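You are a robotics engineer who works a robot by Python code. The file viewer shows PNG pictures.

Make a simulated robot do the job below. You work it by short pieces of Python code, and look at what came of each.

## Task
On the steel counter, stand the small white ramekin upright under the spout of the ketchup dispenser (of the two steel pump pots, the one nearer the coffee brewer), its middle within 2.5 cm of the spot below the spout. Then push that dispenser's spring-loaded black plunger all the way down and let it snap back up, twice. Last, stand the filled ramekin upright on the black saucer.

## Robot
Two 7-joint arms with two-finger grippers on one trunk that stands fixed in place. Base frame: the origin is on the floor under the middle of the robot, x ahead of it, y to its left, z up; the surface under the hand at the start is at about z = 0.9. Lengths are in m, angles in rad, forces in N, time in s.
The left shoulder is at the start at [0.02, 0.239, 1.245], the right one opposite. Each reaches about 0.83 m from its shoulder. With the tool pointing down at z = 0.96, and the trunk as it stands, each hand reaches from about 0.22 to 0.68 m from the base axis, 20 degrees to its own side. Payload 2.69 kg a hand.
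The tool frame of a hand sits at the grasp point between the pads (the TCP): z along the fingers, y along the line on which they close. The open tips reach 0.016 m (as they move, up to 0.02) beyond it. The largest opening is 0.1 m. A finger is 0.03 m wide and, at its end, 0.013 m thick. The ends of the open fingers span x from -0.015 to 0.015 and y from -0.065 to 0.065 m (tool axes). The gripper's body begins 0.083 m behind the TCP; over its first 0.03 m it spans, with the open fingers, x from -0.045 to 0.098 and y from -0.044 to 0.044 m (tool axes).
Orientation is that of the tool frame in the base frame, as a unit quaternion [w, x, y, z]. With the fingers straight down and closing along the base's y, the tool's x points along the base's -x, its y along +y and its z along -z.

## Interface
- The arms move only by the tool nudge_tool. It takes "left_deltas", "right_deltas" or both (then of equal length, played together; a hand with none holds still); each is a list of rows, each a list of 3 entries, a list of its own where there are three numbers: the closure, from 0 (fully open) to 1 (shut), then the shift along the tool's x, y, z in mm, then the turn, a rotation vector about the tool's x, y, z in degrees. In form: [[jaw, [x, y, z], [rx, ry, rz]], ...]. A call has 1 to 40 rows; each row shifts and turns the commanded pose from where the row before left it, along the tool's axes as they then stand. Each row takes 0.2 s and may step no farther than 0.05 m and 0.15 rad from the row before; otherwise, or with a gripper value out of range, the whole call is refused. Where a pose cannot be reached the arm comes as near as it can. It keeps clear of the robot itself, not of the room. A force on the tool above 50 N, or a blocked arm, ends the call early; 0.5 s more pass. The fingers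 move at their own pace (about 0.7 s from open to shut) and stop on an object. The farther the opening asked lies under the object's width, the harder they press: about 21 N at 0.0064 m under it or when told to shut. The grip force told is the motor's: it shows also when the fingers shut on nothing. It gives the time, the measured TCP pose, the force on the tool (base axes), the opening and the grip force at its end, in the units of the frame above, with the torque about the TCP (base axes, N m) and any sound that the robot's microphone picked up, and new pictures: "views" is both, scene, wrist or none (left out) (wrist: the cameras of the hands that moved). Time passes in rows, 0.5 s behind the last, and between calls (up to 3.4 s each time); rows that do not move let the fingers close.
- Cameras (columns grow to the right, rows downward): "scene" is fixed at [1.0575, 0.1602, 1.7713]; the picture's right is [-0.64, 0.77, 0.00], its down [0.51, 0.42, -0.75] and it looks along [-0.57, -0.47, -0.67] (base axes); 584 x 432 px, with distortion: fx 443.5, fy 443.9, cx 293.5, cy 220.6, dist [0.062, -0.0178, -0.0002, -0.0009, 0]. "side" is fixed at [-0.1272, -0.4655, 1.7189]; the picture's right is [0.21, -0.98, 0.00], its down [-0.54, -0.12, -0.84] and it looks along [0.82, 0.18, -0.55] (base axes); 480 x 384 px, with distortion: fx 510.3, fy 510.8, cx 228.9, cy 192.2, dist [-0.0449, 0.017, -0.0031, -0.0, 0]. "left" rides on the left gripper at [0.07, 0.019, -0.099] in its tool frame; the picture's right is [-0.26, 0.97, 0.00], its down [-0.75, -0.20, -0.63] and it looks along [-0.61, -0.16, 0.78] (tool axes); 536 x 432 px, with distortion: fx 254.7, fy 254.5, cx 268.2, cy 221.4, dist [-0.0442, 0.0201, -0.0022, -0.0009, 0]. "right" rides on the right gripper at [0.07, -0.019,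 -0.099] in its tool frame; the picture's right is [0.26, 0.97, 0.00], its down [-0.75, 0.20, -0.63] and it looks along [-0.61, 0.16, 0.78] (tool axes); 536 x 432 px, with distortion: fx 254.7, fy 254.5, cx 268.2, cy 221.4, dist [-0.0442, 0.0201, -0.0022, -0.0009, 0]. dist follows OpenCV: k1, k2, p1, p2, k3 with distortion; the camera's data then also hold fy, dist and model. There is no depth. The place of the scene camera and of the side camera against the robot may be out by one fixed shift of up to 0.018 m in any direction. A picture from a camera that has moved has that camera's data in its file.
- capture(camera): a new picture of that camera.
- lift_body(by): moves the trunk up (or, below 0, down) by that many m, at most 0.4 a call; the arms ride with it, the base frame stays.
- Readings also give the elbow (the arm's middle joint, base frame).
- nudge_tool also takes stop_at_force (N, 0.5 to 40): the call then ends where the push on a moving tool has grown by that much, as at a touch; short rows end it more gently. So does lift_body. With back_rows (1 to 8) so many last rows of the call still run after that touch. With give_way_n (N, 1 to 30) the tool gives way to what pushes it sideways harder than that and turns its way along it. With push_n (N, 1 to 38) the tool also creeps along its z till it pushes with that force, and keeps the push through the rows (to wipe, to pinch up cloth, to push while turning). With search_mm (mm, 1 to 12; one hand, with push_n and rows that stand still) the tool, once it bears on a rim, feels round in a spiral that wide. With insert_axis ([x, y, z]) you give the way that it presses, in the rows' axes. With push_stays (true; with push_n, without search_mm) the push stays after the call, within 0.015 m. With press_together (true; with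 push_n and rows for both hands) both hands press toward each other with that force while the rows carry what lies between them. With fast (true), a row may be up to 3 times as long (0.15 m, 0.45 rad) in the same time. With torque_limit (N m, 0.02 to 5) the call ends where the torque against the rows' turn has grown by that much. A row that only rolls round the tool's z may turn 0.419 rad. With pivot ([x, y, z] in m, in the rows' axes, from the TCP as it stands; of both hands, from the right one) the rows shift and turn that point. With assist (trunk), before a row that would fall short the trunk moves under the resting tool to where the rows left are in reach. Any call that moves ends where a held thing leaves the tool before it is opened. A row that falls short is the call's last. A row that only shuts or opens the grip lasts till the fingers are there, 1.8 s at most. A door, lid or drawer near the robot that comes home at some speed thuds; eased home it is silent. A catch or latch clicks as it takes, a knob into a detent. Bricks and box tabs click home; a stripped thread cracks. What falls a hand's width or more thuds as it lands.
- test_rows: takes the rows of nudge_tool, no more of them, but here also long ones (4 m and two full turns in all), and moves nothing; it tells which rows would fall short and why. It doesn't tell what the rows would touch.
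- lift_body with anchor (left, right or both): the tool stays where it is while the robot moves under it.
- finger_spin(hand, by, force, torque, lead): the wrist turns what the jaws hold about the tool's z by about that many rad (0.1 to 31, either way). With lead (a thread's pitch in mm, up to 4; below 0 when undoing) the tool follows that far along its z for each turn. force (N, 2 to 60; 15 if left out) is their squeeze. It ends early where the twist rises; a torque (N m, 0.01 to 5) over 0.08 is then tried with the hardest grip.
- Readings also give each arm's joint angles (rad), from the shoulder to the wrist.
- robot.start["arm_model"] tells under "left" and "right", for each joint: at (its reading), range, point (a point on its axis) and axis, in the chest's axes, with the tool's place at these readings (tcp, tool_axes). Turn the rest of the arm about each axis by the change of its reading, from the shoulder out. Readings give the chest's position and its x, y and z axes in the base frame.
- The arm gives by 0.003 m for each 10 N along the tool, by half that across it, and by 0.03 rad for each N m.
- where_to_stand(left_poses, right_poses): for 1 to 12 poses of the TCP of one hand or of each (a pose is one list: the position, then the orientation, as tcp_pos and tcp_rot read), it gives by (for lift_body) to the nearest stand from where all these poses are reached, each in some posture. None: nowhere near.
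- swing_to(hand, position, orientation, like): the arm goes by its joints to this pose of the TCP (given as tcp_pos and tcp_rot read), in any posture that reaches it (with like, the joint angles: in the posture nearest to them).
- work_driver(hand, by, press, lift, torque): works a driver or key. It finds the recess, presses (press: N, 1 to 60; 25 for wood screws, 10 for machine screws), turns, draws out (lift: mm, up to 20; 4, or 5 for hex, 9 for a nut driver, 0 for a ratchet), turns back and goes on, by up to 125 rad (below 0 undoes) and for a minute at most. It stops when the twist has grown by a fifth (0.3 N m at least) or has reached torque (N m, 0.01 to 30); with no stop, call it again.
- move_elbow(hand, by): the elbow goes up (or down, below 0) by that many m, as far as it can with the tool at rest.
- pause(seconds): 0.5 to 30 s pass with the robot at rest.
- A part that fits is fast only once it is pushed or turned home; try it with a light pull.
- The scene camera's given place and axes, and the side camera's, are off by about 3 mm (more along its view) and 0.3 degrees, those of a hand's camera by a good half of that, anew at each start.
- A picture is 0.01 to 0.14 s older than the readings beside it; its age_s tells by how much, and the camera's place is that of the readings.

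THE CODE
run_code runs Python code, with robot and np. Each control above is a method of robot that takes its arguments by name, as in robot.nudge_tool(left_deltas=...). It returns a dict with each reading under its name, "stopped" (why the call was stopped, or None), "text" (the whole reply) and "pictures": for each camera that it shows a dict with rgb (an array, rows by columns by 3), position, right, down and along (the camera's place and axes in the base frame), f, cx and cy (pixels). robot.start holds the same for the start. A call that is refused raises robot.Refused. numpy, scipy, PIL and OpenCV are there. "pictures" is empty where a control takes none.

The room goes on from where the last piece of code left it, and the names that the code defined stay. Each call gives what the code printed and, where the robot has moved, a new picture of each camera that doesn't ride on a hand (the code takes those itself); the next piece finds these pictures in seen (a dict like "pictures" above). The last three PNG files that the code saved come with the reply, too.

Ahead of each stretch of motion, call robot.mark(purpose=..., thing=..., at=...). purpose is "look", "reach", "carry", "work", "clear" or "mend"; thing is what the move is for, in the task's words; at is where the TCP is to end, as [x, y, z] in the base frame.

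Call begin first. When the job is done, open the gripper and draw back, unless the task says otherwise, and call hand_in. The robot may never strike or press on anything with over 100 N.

Request:
begin()

```text
The code runs in /workdir/runs/start0.
t: 0.0
left_tcp_pos: [0.3602, -0.064, 1.3935]
left_tcp_rot: [0.0, -0.001, 1.0, 0.001]
left_wrist_force: [-0.8, 0.0, 0.6]
left_torque: [-0.06, 0.0, 0.03]
left_opening: 0.0999
left_grip_force: 0.0
left_joint angles: [2.848, -0.232, 0.785, 1.065, -0.063, -1.698, 0.803]
left_elbow: [0.1282, 0.1437, 1.5377]
right_tcp_pos: [0.3763, -0.4138, 1.4163]
right_tcp_rot: [0.0, -0.002, 1.0, 0.001]
right_wrist_force: [0.5, 0.1, 0.5]
right_torque: [0.02, 0.0, 0.02]
right_opening: 0.1002
right_grip_force: 0.0
right_joint angles: [2.958, 0.009, -0.597, 1.278, 0.108, -1.695, -0.576]
right_elbow: [0.1019, -0.2571, 1.5586]
trunk travel left (down, up): [-0.472, 0.218]
chest position: [0.0199, -0.0004, 1.246]
chest axes: [[0.9999, 0.0004, -0.0172], [-0.0004, 1.0, 0.0001], [0.0172, -0.0001, 0.9999]]
at 0 s; pictures: scene, side
```

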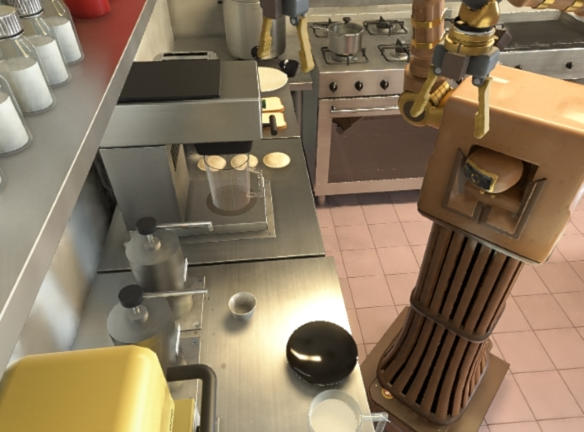

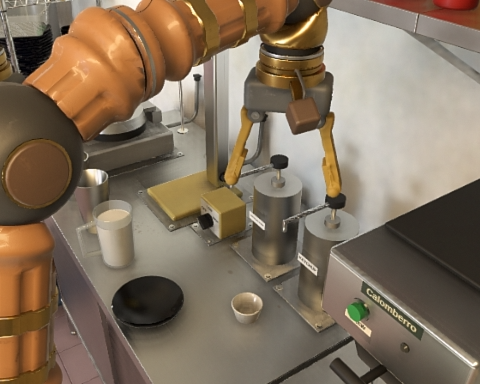

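```python
from PIL import Image
import cv2
print(robot.start.keys())
for k,v in robot.start['pictures'].items():
    print(k, {a:(b if a!='rgb' else b.shape) for a,b in v.items()})
def save(p,name,scale=2,crop=None):
    im=p['rgb'] if isinstance(p,dict) else p
    if crop: im=im[crop[1]:crop[3],crop[0]:crop[2]]
    im=cv2.resize(np.ascontiguousarray(im),None,fx=scale,fy=scale,interpolation=cv2.INTER_CUBIC)
    Image.fromarray(im).save(name)
S0=robot.start['pictures']
L0=robot.capture(camera='left'); R0=robot.capture(camera='right')
print(L0['text'])
L0=L0['pictures']['left']; R0=R0['pictures']['right']
for v in (L0,R0): print({a:(b if a!='rgb' else b.shape) for a,b in v.items()})
save(L0,'L0.png'); save(R0,'R0.png'); save(S0['scene'],'sc0.png')
print(robot.start['arm_model'])
```

```text
dict_keys(['stopped', 'text', 't', 'left_tcp_pos', 'left_tcp_rot', 'left_wrist_force', 'left_torque', 'left_opening', 'left_grip_force', 'left_joint angles', 'left_elbow', 'right_tcp_pos', 'right_tcp_rot', 'right_wrist_force', 'right_torque', 'right_opening', 'right_grip_force', 'right_joint angles', 'right_elbow', 'trunk travel left (down, up)', 'chest position', 'chest axes', 'pictures', 'arm_model'])
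scene {'position': array([1.0575, 0.1602, 1.7713]), 'right': array([-0.6368,  0.771 ,  0.    ]), 'down': array([ 0.5139,  0.4245, -0.7454]), 'along': array([-0.5748, -0.4747, -0.6666]), 'f': 443.5, 'cx': 293.5, 'cy': 220.6, 'fy': 443.9, 'dist': array([ 0.062 , -0.0178, -0.0002, -0.0009,  0.    ]), 'model': 'radial', 'age_s': 0.055, 'rgb': (432, 584, 3)}
right {'position': array([ 0.306 , -0.4313,  1.5142]), 'right': array([-0.2584,  0.9661,  0.0014]), 'down': array([0.75  , 0.1998, 0.6306]), 'along': array([ 0.6088,  0.164 , -0.7761]), 'f': 254.7, 'cx': 268.2, 'cy': 221.4, 'fy': 254.5, 'dist': array([-0.0442,  0.0201, -0.0022, -0.0009,  0.    ]), 'model': 'radial', 'age_s': 0.045, 'rgb': (432, 536, 3)}
left {'position': array([ 0.2888, -0.047 ,  1.4942]), 'right': array([0.2564, 0.9665, 0.0014]), 'down': array([ 0.7511, -0.2001,  0.629 ]), 'along': array([ 0.6083, -0.1603, -0.7774]), 'f': 254.7, 'cx': 268.2, 'cy': 221.4, 'fy': 254.5, 'dist': array([-0.0442,  0.0201, -0.0022, -0.0009,  0.    ]), 'model': 'radial', 'age_s': 0.051, 'rgb': (432, 536, 3)}
side {'position': array([-0.1272, -0.4655,  1.7189]), 'right': array([ 0.2114, -0.9774,  0.    ]), 'down': array([-0.5358, -0.1159, -0.8363]), 'along': array([ 0.8175,  0.1768, -0.5482]), 'f': 510.3, 'cx': 228.9, 'cy': 192.2, 'fy': 510.8, 'dist': array([-0.0449,  0.017 , -0.0031, -0.    ,  0.    ]), 'model': 'radial', 'age_s': 0.046, 'rgb': (384, 480, 3)}
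taken
{'position': array([ 0.2888, -0.047 ,  1.4942]), 'right': array([0.2564, 0.9665, 0.0014]), 'down': array([ 0.7511, -0.2001,  0.629 ]), 'along': array([ 0.6083, -0.1603, -0.7774]), 'f': 254.7, 'cx': 268.2, 'cy': 221.4, 'fy': 254.5, 'dist': array([-0.0442,  0.0201, -0.0022, -0.0009,  0.    ]), 'model': 'radial', 'age_s': 0.051, 'rgb': (432, 536, 3)}
{'position': array([ 0.306 , -0.4313,  1.5142]), 'right': array([-0.2584,  0.9661,  0.0014]), 'down': array([0.75  , 0.1998, 0.6306]), 'along': array([ 0.6088,  0.164 , -0.7761]), 'f': 254.7, 'cx': 268.2, 'cy': 221.4, 'fy': 254.5, 'dist': array([-0.0442,  0.0201, -0.0022, -0.0009,  0.    ]), 'model': 'radial', 'age_s': 0.045, 'rgb': (432, 536, 3)}
{'left': {'at': [2.84768, -0.23283, 0.78592, 1.06413, -0.0637, -1.69803, 0.80338], 'range': [[-1.15192, 2.96706], [-0.40143, 2.56563], [-2.56563, 2.56563], [0.03491, 2.51327], [-2.86234, 2.86234], [-2.00713, 2.00713], [-3.00197, 3.00197]], 'point': [[-0.0014, 0.1699, 0.0004], [-0.0014, 0.2389, 0.0004], [0.0243, 0.2166, 0.0909], [0.1031, 0.1442, 0.2918], [0.166, 0.0801, 0.3352], [0.3045, -0.0644, 0.3652], [0.3064, -0.0642, 0.3102]], 'axis': [[0.0, -1.0, 0.0001], [-0.962, 0.0, 0.2731], [-0.2658, 0.2307, -0.936], [0.7251, 0.6876, -0.0364], [-0.6844, 0.7139, -0.1482], [-0.7188, -0.6947, -0.0265], [-0.0341, -0.0028, 0.9994]], 'slides': [False, False, False, False, False, False, False], 'tcp': [0.3115, -0.0638, 0.1603], 'tool_axes': [[-0.9994, -0.0006, -0.0341], [-0.0007, 1.0, 0.0028], [0.0341, 0.0028, -0.9994]]}, 'right': {'at': [2.95763, 0.00803, -0.5976, 1.27671, 0.10873, -1.69402, -0.57666], 'range': [[-1.15192, 2.96706], [-0.40143, 2.56563], [-2.56563, 2.56563], [0.03491, 2.51327], [-2.86234, 2.86234], [-2.00713, 2.00713], [-3.00197, 3.00197]], 'point': [[-0.0014, -0.1697, 0.0004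], [-0.0014, -0.2387, 0.0004], [0.0147, -0.2395, 0.0958], [0.0762, -0.258, 0.3142], [0.1528, -0.3049, 0.3576], [0.3202, -0.4143, 0.388], [0.3221, -0.4142, 0.333]], 'axis': [[0.0, -1.0, 0.0001], [0.9861, 0.0, -0.166], [0.166, -0.008, 0.9861], [0.5559, 0.8267, -0.0869], [0.8276, -0.5408, 0.1501], [-0.5443, -0.8387, -0.0204], [0.0343, 0.0021, -0.9994]], 'slides': [False, False, False, False, False, False, False], 'tcp': [0.3273, -0.4139, 0.1831], 'tool_axes': [[-0.9994, -0.0007, -0.0343], [-0.0008, 1.0, 0.0021], [0.0343, 0.0021, -0.9994]]}}
at 0 s; pictures: L0.png, R0.png, sc0.png
```

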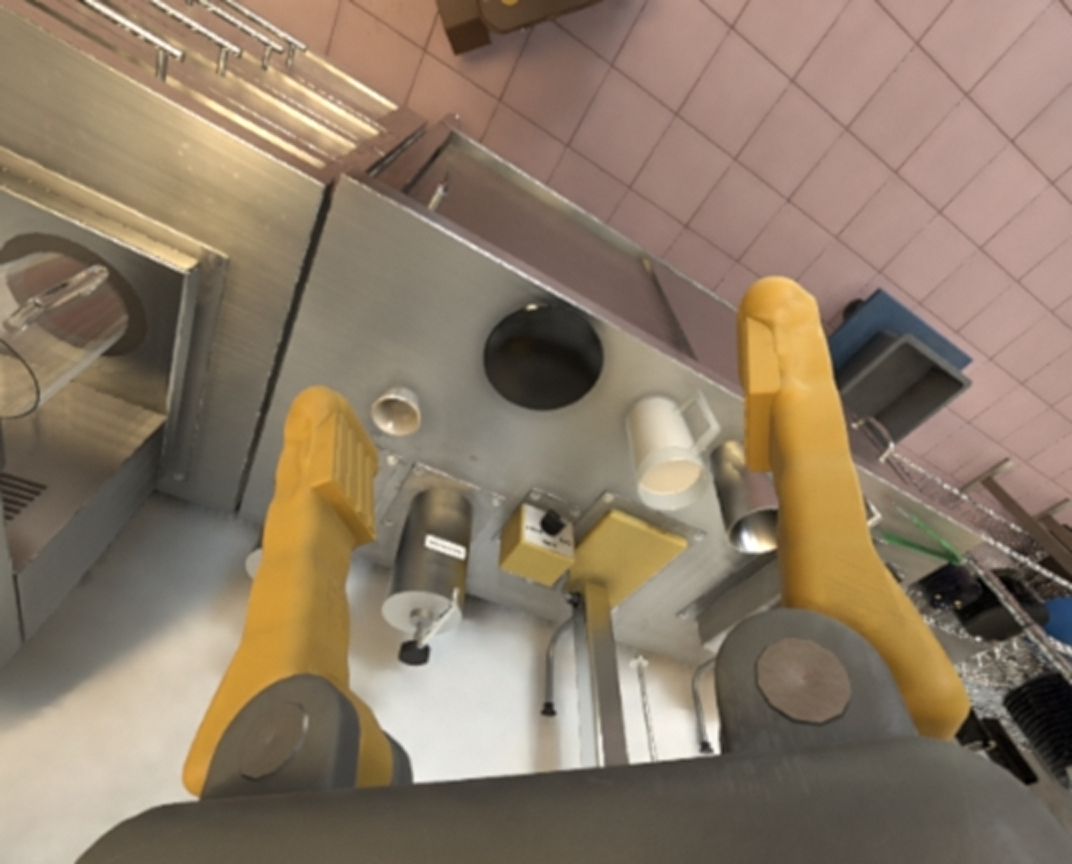

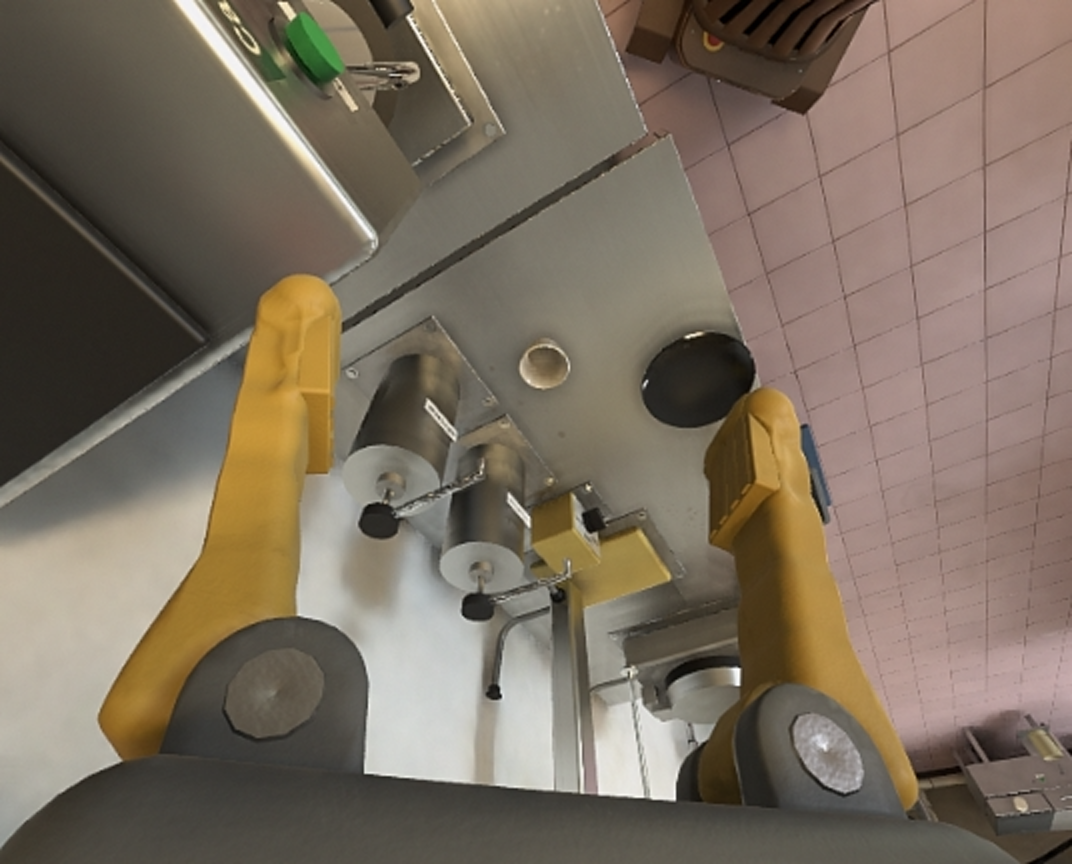

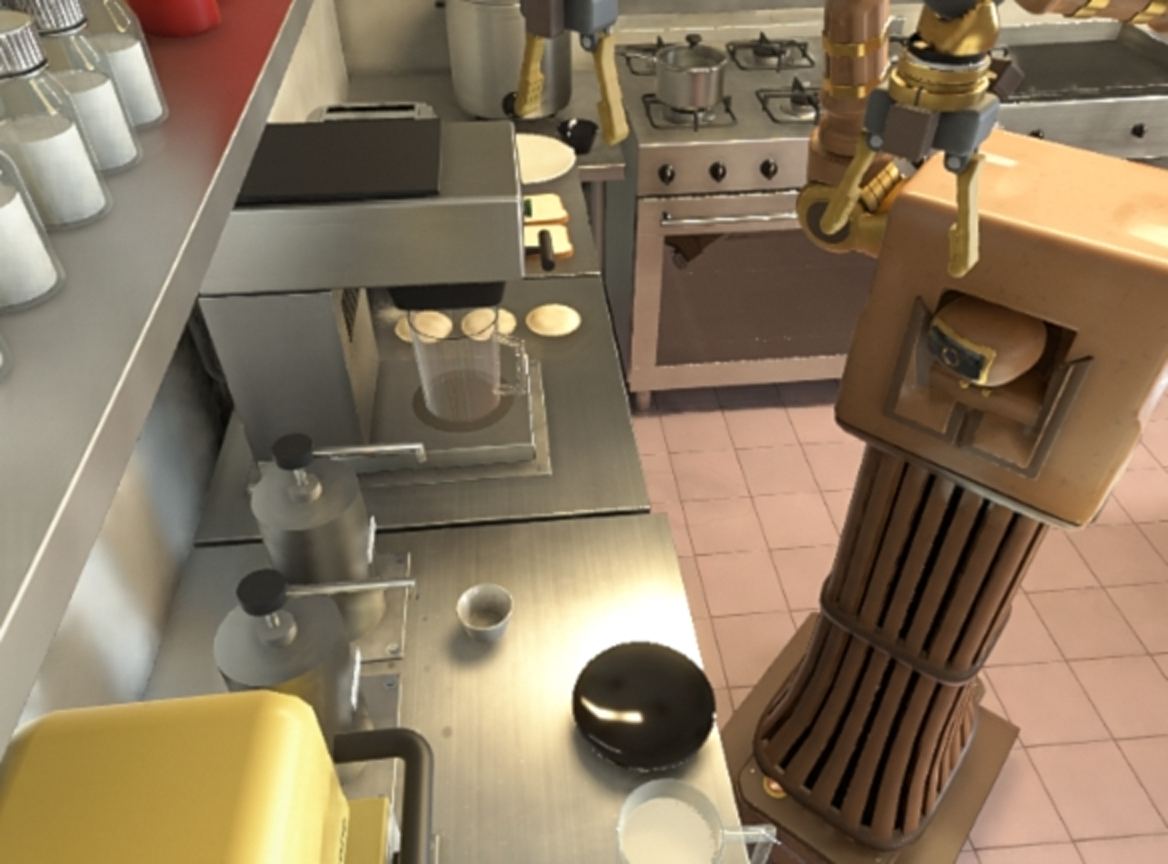

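```python
def grid(p,name,crop,scale=8,step=10,pts=None):
    im=p['rgb'][crop[1]:crop[3],crop[0]:crop[2]]
    im=cv2.resize(np.ascontiguousarray(im),None,fx=scale,fy=scale,interpolation=cv2.INTER_CUBIC)
    for x in range((crop[0]+step-1)//step*step,crop[2],step):
        X=int((x-crop[0]+.5)*scale); cv2.line(im,(X,0),(X,8),(255,0,0),1); cv2.putText(im,str(x),(X-12,20),0,.4,(255,255,0),1)
        for y in range((crop[1]+step-1)//step*step,crop[3],step):
            Y=int((y-crop[1]+.5)*scale); cv2.circle(im,(X,Y),1,(255,0,0),-1)
    for y in range((crop[1]+step-1)//step*step,crop[3],step):
        Y=int((y-crop[1]+.5)*scale); cv2.line(im,(0,Y),(8,Y),(255,0,0),1); cv2.putText(im,str(y),(10,Y+4),0,.4,(255,255,0),1)
    if pts is not None:
        for u in pts:
            cv2.circle(im,(int((u[0]-crop[0]+.5)*scale),int((u[1]-crop[1]+.5)*scale)),2,(0,255,0),-1)
    Image.fromarray(im).save(name)
grid(S0['scene'],'a.png',(110,205,270,350),7)
grid(S0['side'],'b.png',(215,180,375,345),7)
grid(R0,'c.png',(160,145,300,285),8)
```

```text
at 0 s; pictures: a.png, b.png, c.png
```

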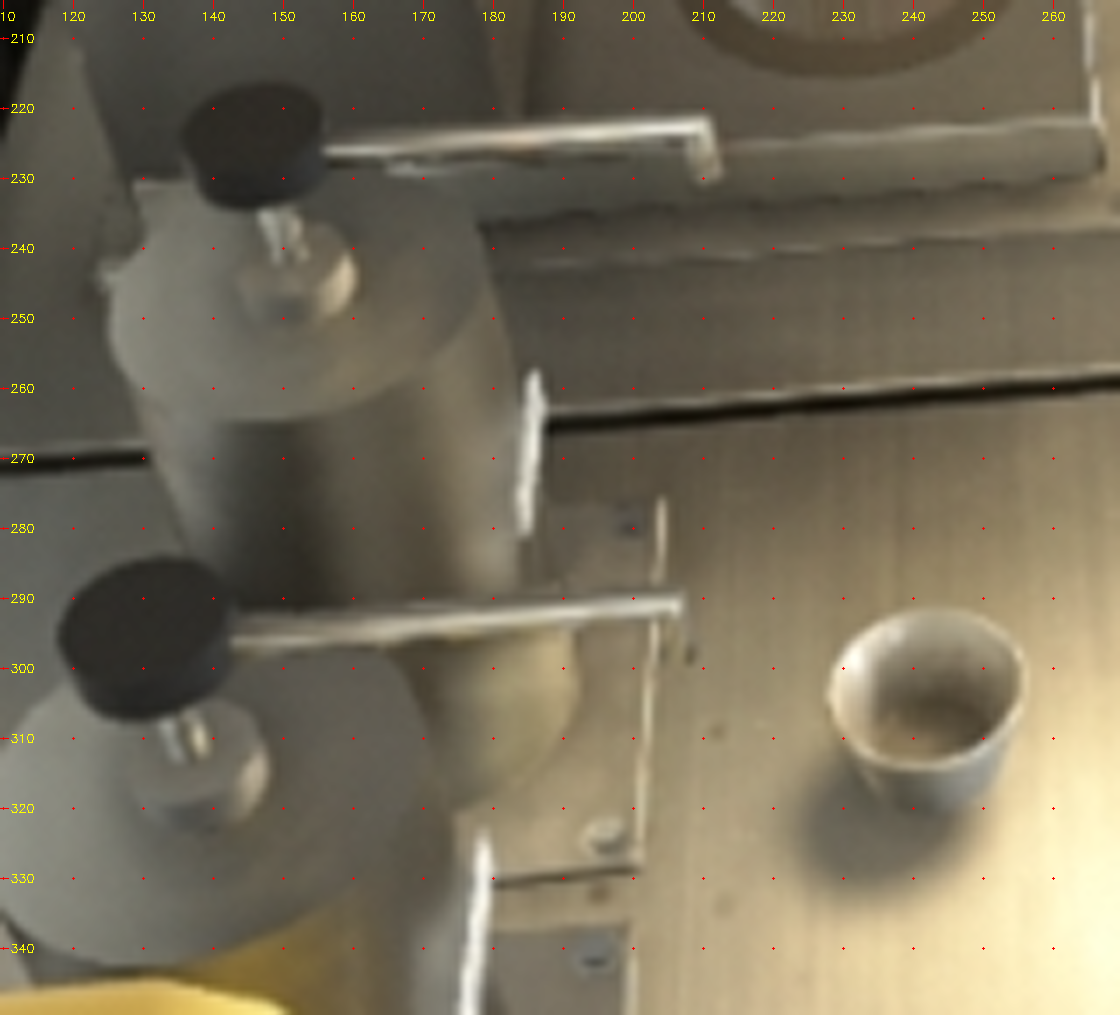

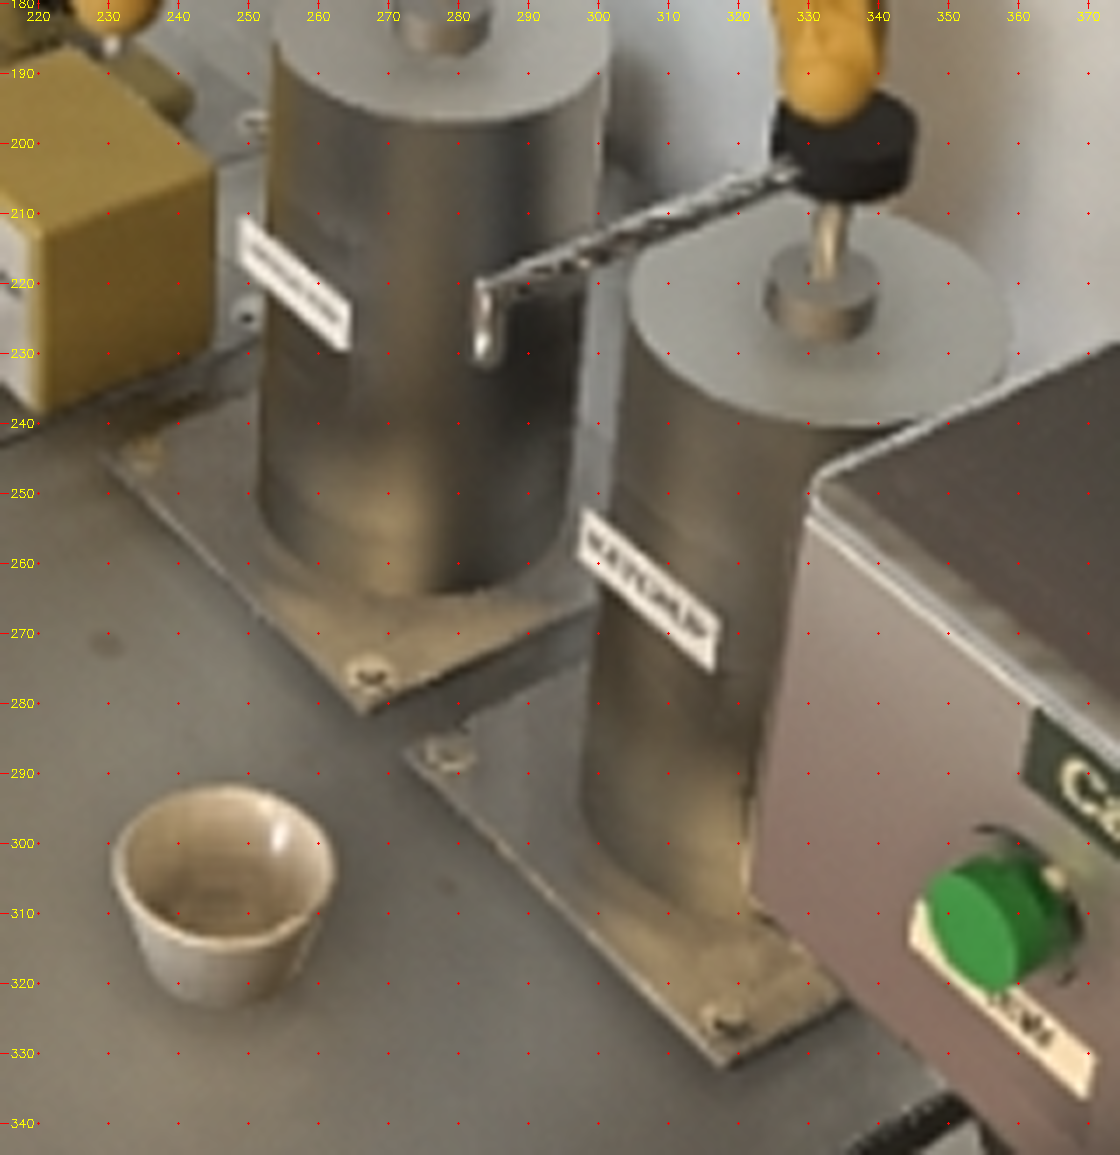

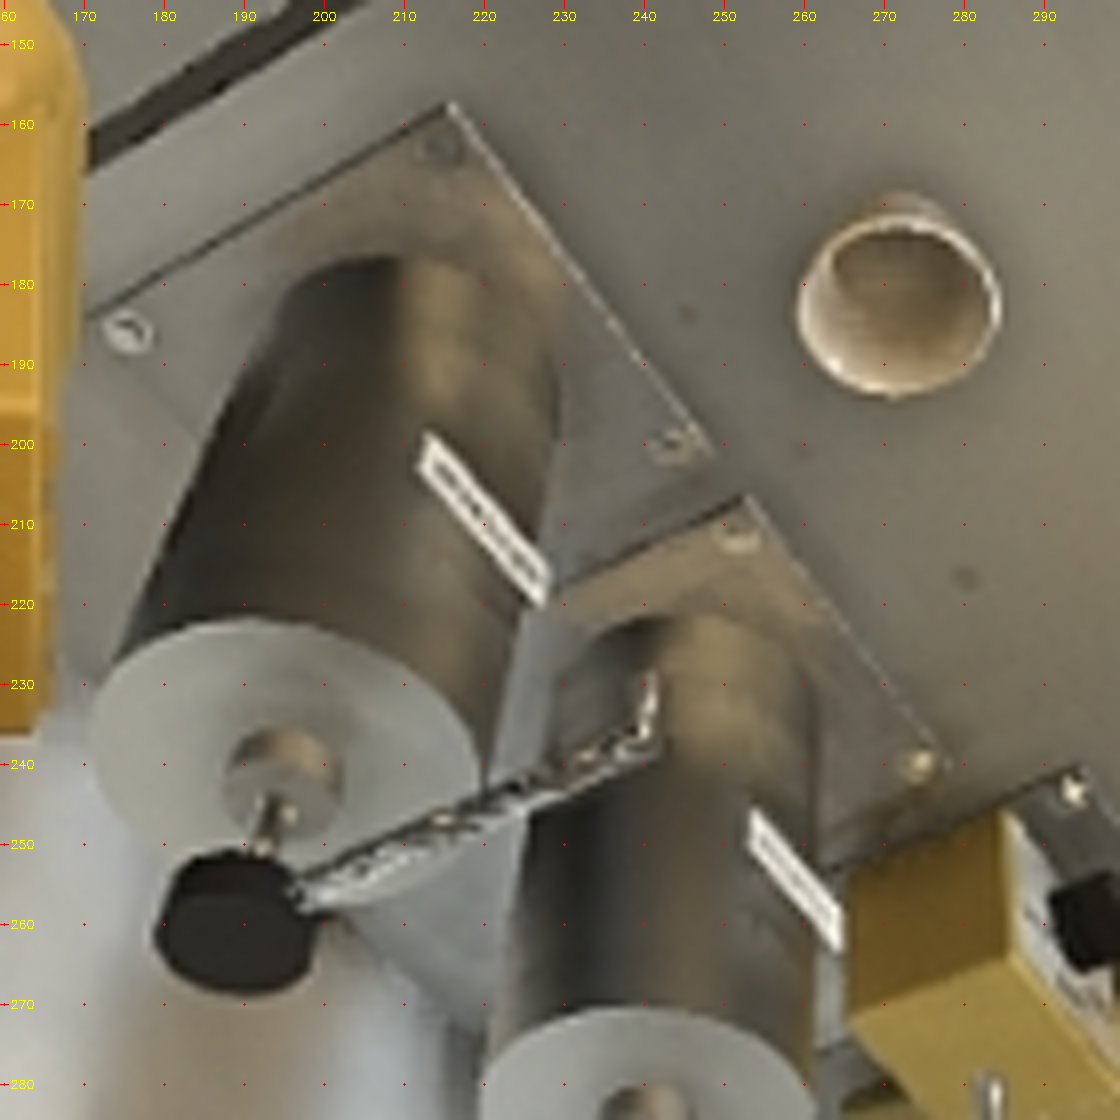

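```python
grid(L0,'a.png',(170,140,310,340),6)
grid(S0['side'],'b.png',(90,140,300,340),5)
grid(R0,'c.png',(215,155,395,325),6)
```

```text
at 0 s; pictures: a.png, b.png, c.png
```

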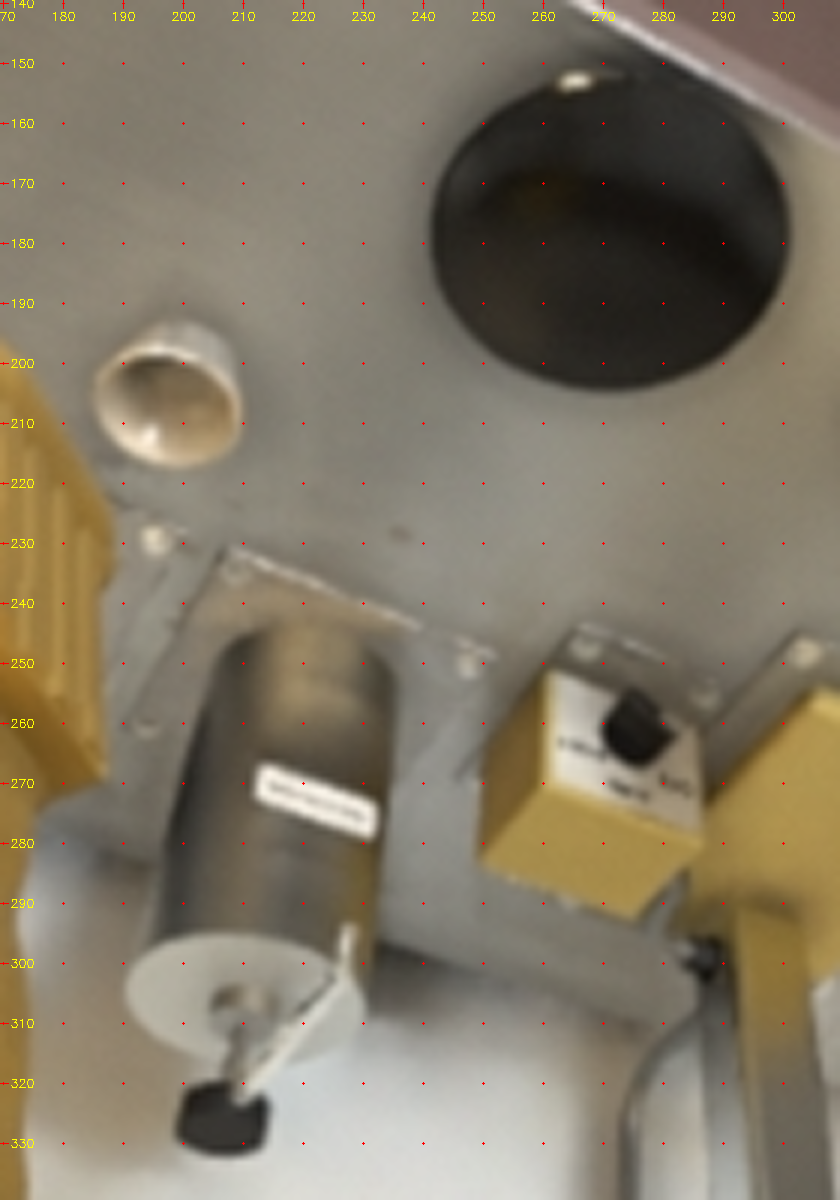

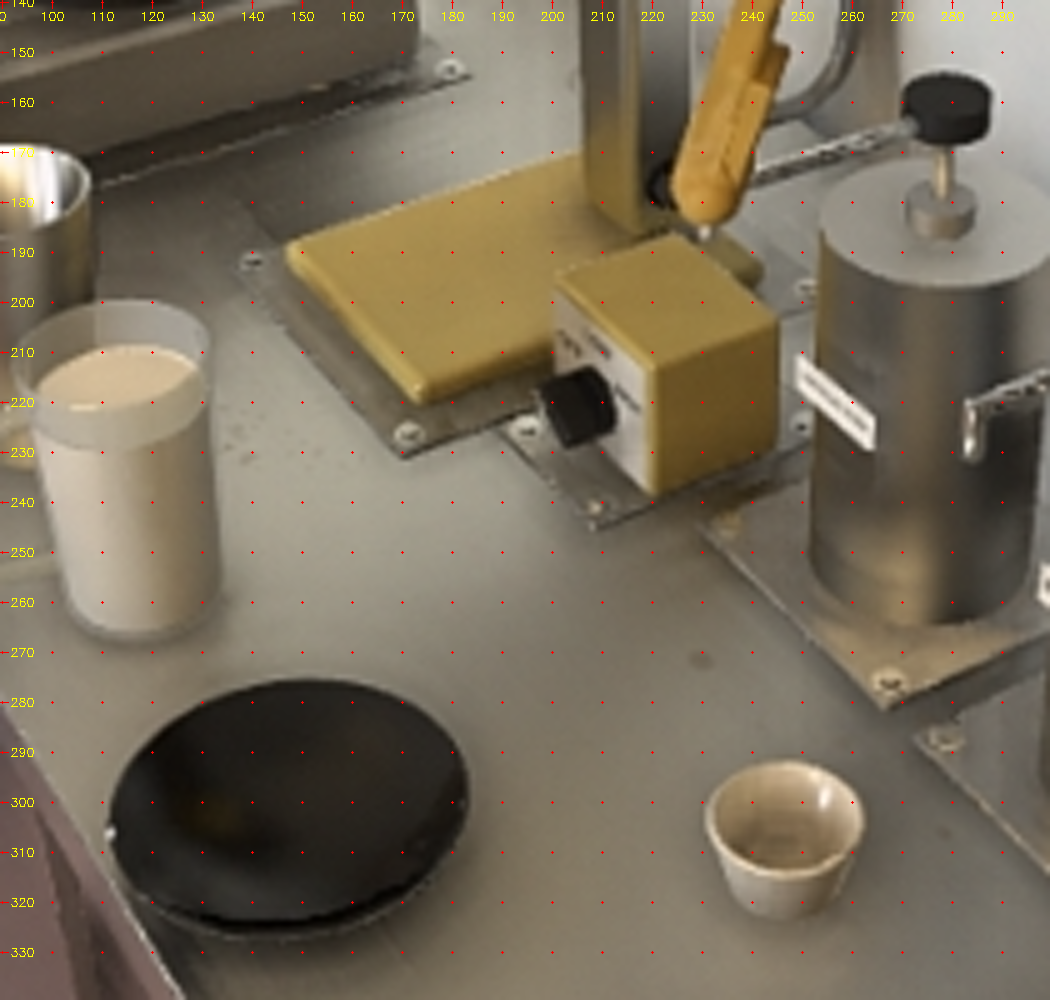

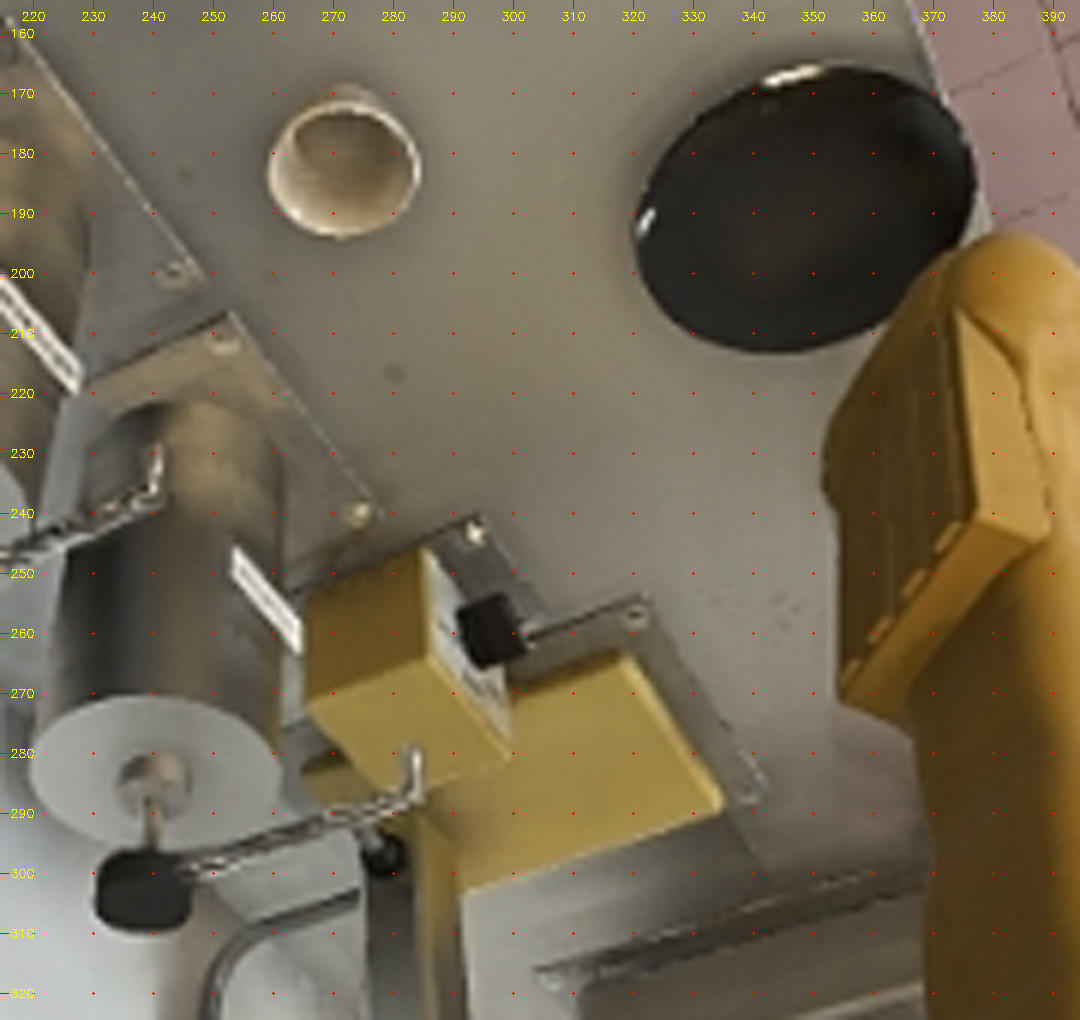

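```python
from scipy.spatial.transform import Rotation as Rot, Slerp
from scipy.optimize import least_squares
np.set_printoptions(precision=4,suppress=True,linewidth=150)
def Rc(p):
    M=np.array([p['right'],p['down'],p['along']]).T
    u,s,v=np.linalg.svd(M); return u@v
def K(p): return np.array([[p['f'],0,p['cx']],[0,p['fy'],p['cy']],[0,0,1]])
def proj(p,X):
    X=np.atleast_2d(X).astype(float); Xc=(X-p['position'])@Rc(p)
    return cv2.projectPoints(Xc,np.zeros(3),np.zeros(3),K(p),np.array(p['dist']))[0].reshape(-1,2)
def ray(p,uv):
    n=cv2.undistortPoints(np.array([[uv]],float),K(p),np.array(p['dist']))[0,0]
    d=Rc(p)@np.array([n[0],n[1],1]); return d/np.linalg.norm(d)
def onz(p,uv,z):
    d=ray(p,uv); return p['position']+d*(z-p['position'][2])/d[2]
def tri(obs):
    A=np.zeros((3,3));b=np.zeros(3)
    for p,uv in obs:
        d=ray(p,uv);M=np.eye(3)-np.outer(d,d);A+=M;b+=M@p['position']
    X=np.linalg.solve(A,b)
    return X,[np.round(proj(p,X)[0]-uv,1) for p,uv in obs]
cams={'sc':S0['scene'],'sd':S0['side'],'L':L0,'R':R0}
obs={
'rim':{'sc':(242,303),'sd':(246.5,303.3),'R':(271.8,182.6),'L':(197.4,207.4)},
'spout':{'sc':(210.7,229.8),'sd':(283.8,231),'R':(240.8,229)},
'elbow':{'sc':(209,223.3),'sd':(284,221),'R':(240.5,236.5)},
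'knob':{'sc':(145.5,223.2),'sd':(335.3,198),'R':(188.7,261.5)},
'screwK1':{'sc':(199.4,279),'sd':(318,326),'R':(214.7,162.7)},
'screwK2':{'sc':(196,323.8),'sd':(278.3,287),'R':(244,200),'L':(195.3,229.5)},
'screwM1':{'sc':(194.4,341),'sd':(267.5,276.3),'R':(251.7,211.3),'L':(208.5,234.5)},
'screwM2':{'sd':(235,244),'R':(274.3,240),'L':(247.5,250)},
'spot':{'sd':(229.7,271.5),'R':(280,216.7),'L':(236.3,228.4),'sc':(222.8,366)},
'saucer':{'sc':(321.7,351.5),'sd':(147.5,299.8),'R':(348.6,189.2),'L':(271.3,178)},
'knobM':{'sc':(130,294),'sd':(279,158.5),'R':(238.2,304.5),'L':(206.5,327.3)},
'ycorner':{'sd':(220,213),'R':(285.7,264.2),'L':(260.8,270.3)},
'yscrew':{'sd':(171.3,226.5),'R':(320.3,257),'L':(303.7,248)},
}
for k,o in obs.items():
    print(k,*tri([(cams[c],uv) for c,uv in o.items()]))
    if 'L' in o: print('    LR',*tri([(cams[c],o[c]) for c in 'LR']))
    if 'sc' in o: print('    fixed',*tri([(cams[c],o[c]) for c in ('sc','sd')]))
def adj(p,v):
    q=dict(p); q['position']=p['position']+v[:3]; M=Rot.from_rotvec(v[3:6]).as_matrix()@Rc(p)
    q['right'],q['down'],q['along']=M.T; return q
names=list(obs); cn=list(cams)
def res(x):
    r=[];C={}
    for i,c in enumerate(cn):
        v=x[6*i:6*i+6];C[c]=adj(cams[c],v)
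        r+=list(v[:3]/(0.01 if c in('sc','sd') else .002))+list(v[3:]/(.005 if c in('sc','sd') else .004))
    P=x[24:].reshape(-1,3)
    for n,X in zip(names,P):
        for c,uv in obs[n].items(): r+=list((proj(C[c],X)[0]-uv)/(1.5 if n=='saucer' else .5))
    return np.array(r)
x0=np.r_[np.zeros(24),np.concatenate([tri([(cams[c],uv) for c,uv in obs[n].items()])[0] for n in names])]
s=least_squares(res,x0);print(s.cost)
ADJ={c:s.x[6*i:6*i+6] for i,c in enumerate(cn)};print(ADJ)
P=dict(zip(names,s.x[24:].reshape(-1,3)))
for n in P: print(n,P[n])
C={c:adj(cams[c],ADJ[c]) for c in cn}
```

```text
rim [ 0.6332 -0.3382  0.9341] [array([2.6, 1. ]), array([-0.4, -0.2]), array([-1.9, -0.2]), array([-0.4,  1. ])]
    LR [ 0.6295 -0.3341  0.9374] [array([0.1, 0.3]), array([ 0.1, -0.4])]
    fixed [ 0.6344 -0.3416  0.9345] [array([1.2, 0.4]), array([ 1.3, -0.5])]
spout [ 0.6398 -0.4038  1.1335] [array([2.3, 1. ]), array([-0.8, -0.8]), array([-3.1,  0.4])]
    fixed [ 0.6404 -0.4072  1.1332] [array([1. , 0.5]), array([ 1.1, -0.6])]
elbow [ 0.6419 -0.4025  1.1542] [array([2.5, 1. ]), array([-0.9, -0.4]), array([-3.3,  0.9])]
    fixed [ 0.643  -0.4059  1.1544] [array([0.9, 0.5]), array([ 1. , -0.6])]
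knob [ 0.7299 -0.4928  1.1622] [array([2.3, 1.6]), array([-0.6, -1. ]), array([-2.9,  0.4])]
    fixed [ 0.7299 -0.4963  1.1623] [array([1.2, 0.8]), array([ 1.2, -0.9])]
screwK1 [ 0.6324 -0.4931  0.9034] [array([2.5, 1.1]), array([ 0.4, -1.1]), array([-2. ,  0.2])]
    fixed [ 0.633  -0.4961  0.9031] [array([1.6, 0.7]), array([ 1.8, -1. ])]
screwK2 [ 0.7275 -0.3955  0.9039] [array([3. , 1.2]), array([-0.1, -0.1]), array([-1.8,  0.1]), array([-0.3,  0.9])]
    LR [ 0.7221 -0.3909  0.908 ] [array([0.1, 0.2]), array([ 0. , -0.2])]
    fixed [ 0.7291 -0.3987  0.905 ] [array([1.5, 0.6]), array([ 1.4, -0.7])]
screwM1 [ 0.7598 -0.3652  0.9026] [array([2.7, 1.1]), array([-0.3, -0.3]), array([-1.7, -0.6]), array([-0.1,  1.3])]
    LR [ 0.7541 -0.3608  0.9074] [array([0.2, 0.8]), array([ 0.1, -0.8])]
    fixed [ 0.761  -0.3686  0.903 ] [array([1.3, 0.5]), array([ 1.2, -0.6])]
screwM2 [ 0.8518 -0.266   0.9067] [array([-1.3,  0.6]), array([-0.6, -0.5]), array([-0.1,  1. ])]
    LR [ 0.8492 -0.2643  0.908 ] [array([0.2, 0.6]), array([ 0.1, -0.7])]
spot [ 0.7609 -0.2747  0.8984] [array([-0.3, -0. ]), array([-1.1, -0.4]), array([-0.4,  1.2]), array([2.3, 1. ])]
    LR [ 0.7583 -0.2718  0.8996] [array([0.2, 0.7]), array([ 0.1, -0.7])]
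    fixed [ 0.762  -0.2774  0.8992] [array([1.1, 0.4]), array([ 0.9, -0.4])]
saucer [ 0.6077 -0.1248  0.9193] [array([2.7, 0.4]), array([-0.7,  1.2]), array([-1.2,  0.2]), array([-0.9,  1.9])]
    LR [ 0.6052 -0.1215  0.9179] [array([0.2, 0.5]), array([ 0.1, -0.5])]
    fixed [ 0.6108 -0.1275  0.9212] [array([0.9, 0.2]), array([ 0.9, -0.2])]
knobM [ 0.8571 -0.3642  1.1613] [array([2.7, 1.7]), array([-0.8,  0.7]), array([-1.9,  0. ]), array([-0.4,  1.9])]
    LR [ 0.8514 -0.3603  1.1617] [array([0.1, 0.8]), array([ 0.1, -0.8])]
    fixed [ 0.8583 -0.3669  1.1638] [array([0.8, 0.4]), array([ 0.5, -0.4])]
ycorner [ 0.8721 -0.2245  0.9836] [array([-0.9,  0.1]), array([-0.5, -0.6]), array([0. , 0.7])]
    LR [ 0.8697 -0.2233  0.9854] [array([0.1, 0.6]), array([ 0.1, -0.6])]
yscrew [ 0.8924 -0.0864  0.9035] [array([-1. ,  0.4]), array([-0.4, -0.3]), array([-0.1,  0.7])]
    LR [ 0.8909 -0.0853  0.904 ] [array([0.1, 0.5]), array([ 0. , -0.5])]
8.693729224554524
{'sc': array([-0.0046,  0.0022, -0.0051,  0.0032,  0.0003, -0.0043]), 'sd': array([ 0.0021,  0.0076, -0.0048, -0.0043, -0.001 ,  0.0012]), 'L': array([-0.    ,  0.0006,  0.0007,  0.0005, -0.0016,  0.001 ]), 'R': array([ 0.0001, -0.001 , -0.0003, -0.0001,  0.0018,  0.0008])}
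rim [ 0.6314 -0.3345  0.934 ]
spout [ 0.6371 -0.3993  1.1319]
elbow [ 0.6392 -0.398   1.1525]
knob [ 0.7257 -0.4879  1.1613]
screwK1 [ 0.6295 -0.4881  0.9029]
screwK2 [ 0.725  -0.3915  0.9047]
screwM1 [ 0.7571 -0.3614  0.9031]
screwM2 [ 0.8519 -0.2643  0.906 ]
spot [ 0.7585 -0.2712  0.8987]
saucer [ 0.607  -0.1216  0.9182]
knobM [ 0.8531 -0.3601  1.1615]
ycorner [ 0.872  -0.2225  0.9824]
yscrew [ 0.8941 -0.0842  0.9006]
at 0 s; pictures: none, as the robot has not moved
```

```python
print('brew top',tri([(C['sd'],(331,249)),(C['sc'],(259.5,98.5)),(C['R'],(188,121))]))
print('brew bot',tri([(C['sd'],(321.5,308)),(C['sc'],(262,138))]))
zt=tri([(C['sd'],(331,249)),(C['sc'],(259.5,98.5)),(C['R'],(188,121))])[0][2]
print('top edges',onz(C['sd'],(479,179),zt),onz(C['sd'],(479,366),zt),onz(C['sc'],(116,105),zt),onz(C['sc'],(256,61),zt))
# shelf edge: intersect planes
def plane(p,a,b):
    n=np.cross(ray(p,a),ray(p,b));n/=np.linalg.norm(n);return n,n@p['position']
n,d=plane(C['sc'],(148,0),(0,320))
for uv in [(335,0),(479,33)]:
    r=ray(C['sd'],uv);t=(d-n@C['sd']['position'])/(n@r);print('shelf',C['sd']['position']+t*r)
def circ(c,r,n=36):
    a=np.linspace(0,2*np.pi,n,endpoint=False);return np.array(c)+np.c_[r*np.cos(a),r*np.sin(a),0*a]
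rim=P['rim']
pts=np.r_[circ([rim[0],rim[1],.934],.033),circ([rim[0],rim[1],.899],.024),circ(P['knob'],.02),circ(P['saucer'],.077),circ([.638,-.399,.899],.024)]
grid(S0['scene'],'a.png',(110,205,370,400),4,pts=proj(C['sc'],pts))
grid(S0['side'],'b.png',(215,180,375,345),7,pts=proj(C['sd'],pts))
save(S0['side'],'c.png',2.5)
```

```text
brew top (array([ 0.3866, -0.4788,  1.3042]), [array([-0.7,  0.2]), array([0.2, 0.1]), array([-1.7,  0.4])])
brew bot (array([ 0.3849, -0.4793,  1.2022]), [array([ 0.4, -0.2]), array([0.2, 0.1])])
top edges [ 0.6065 -0.6963  1.3042] [ 0.2367 -0.631   1.3042] [ 0.6087 -0.6929  1.3042] [ 0.2411 -0.6249  1.3042]
shelf [ 0.6651 -0.4456  1.5424]
shelf [ 0.4878 -0.6102  1.5551]
at 0 s; pictures: a.png, b.png, c.png
```

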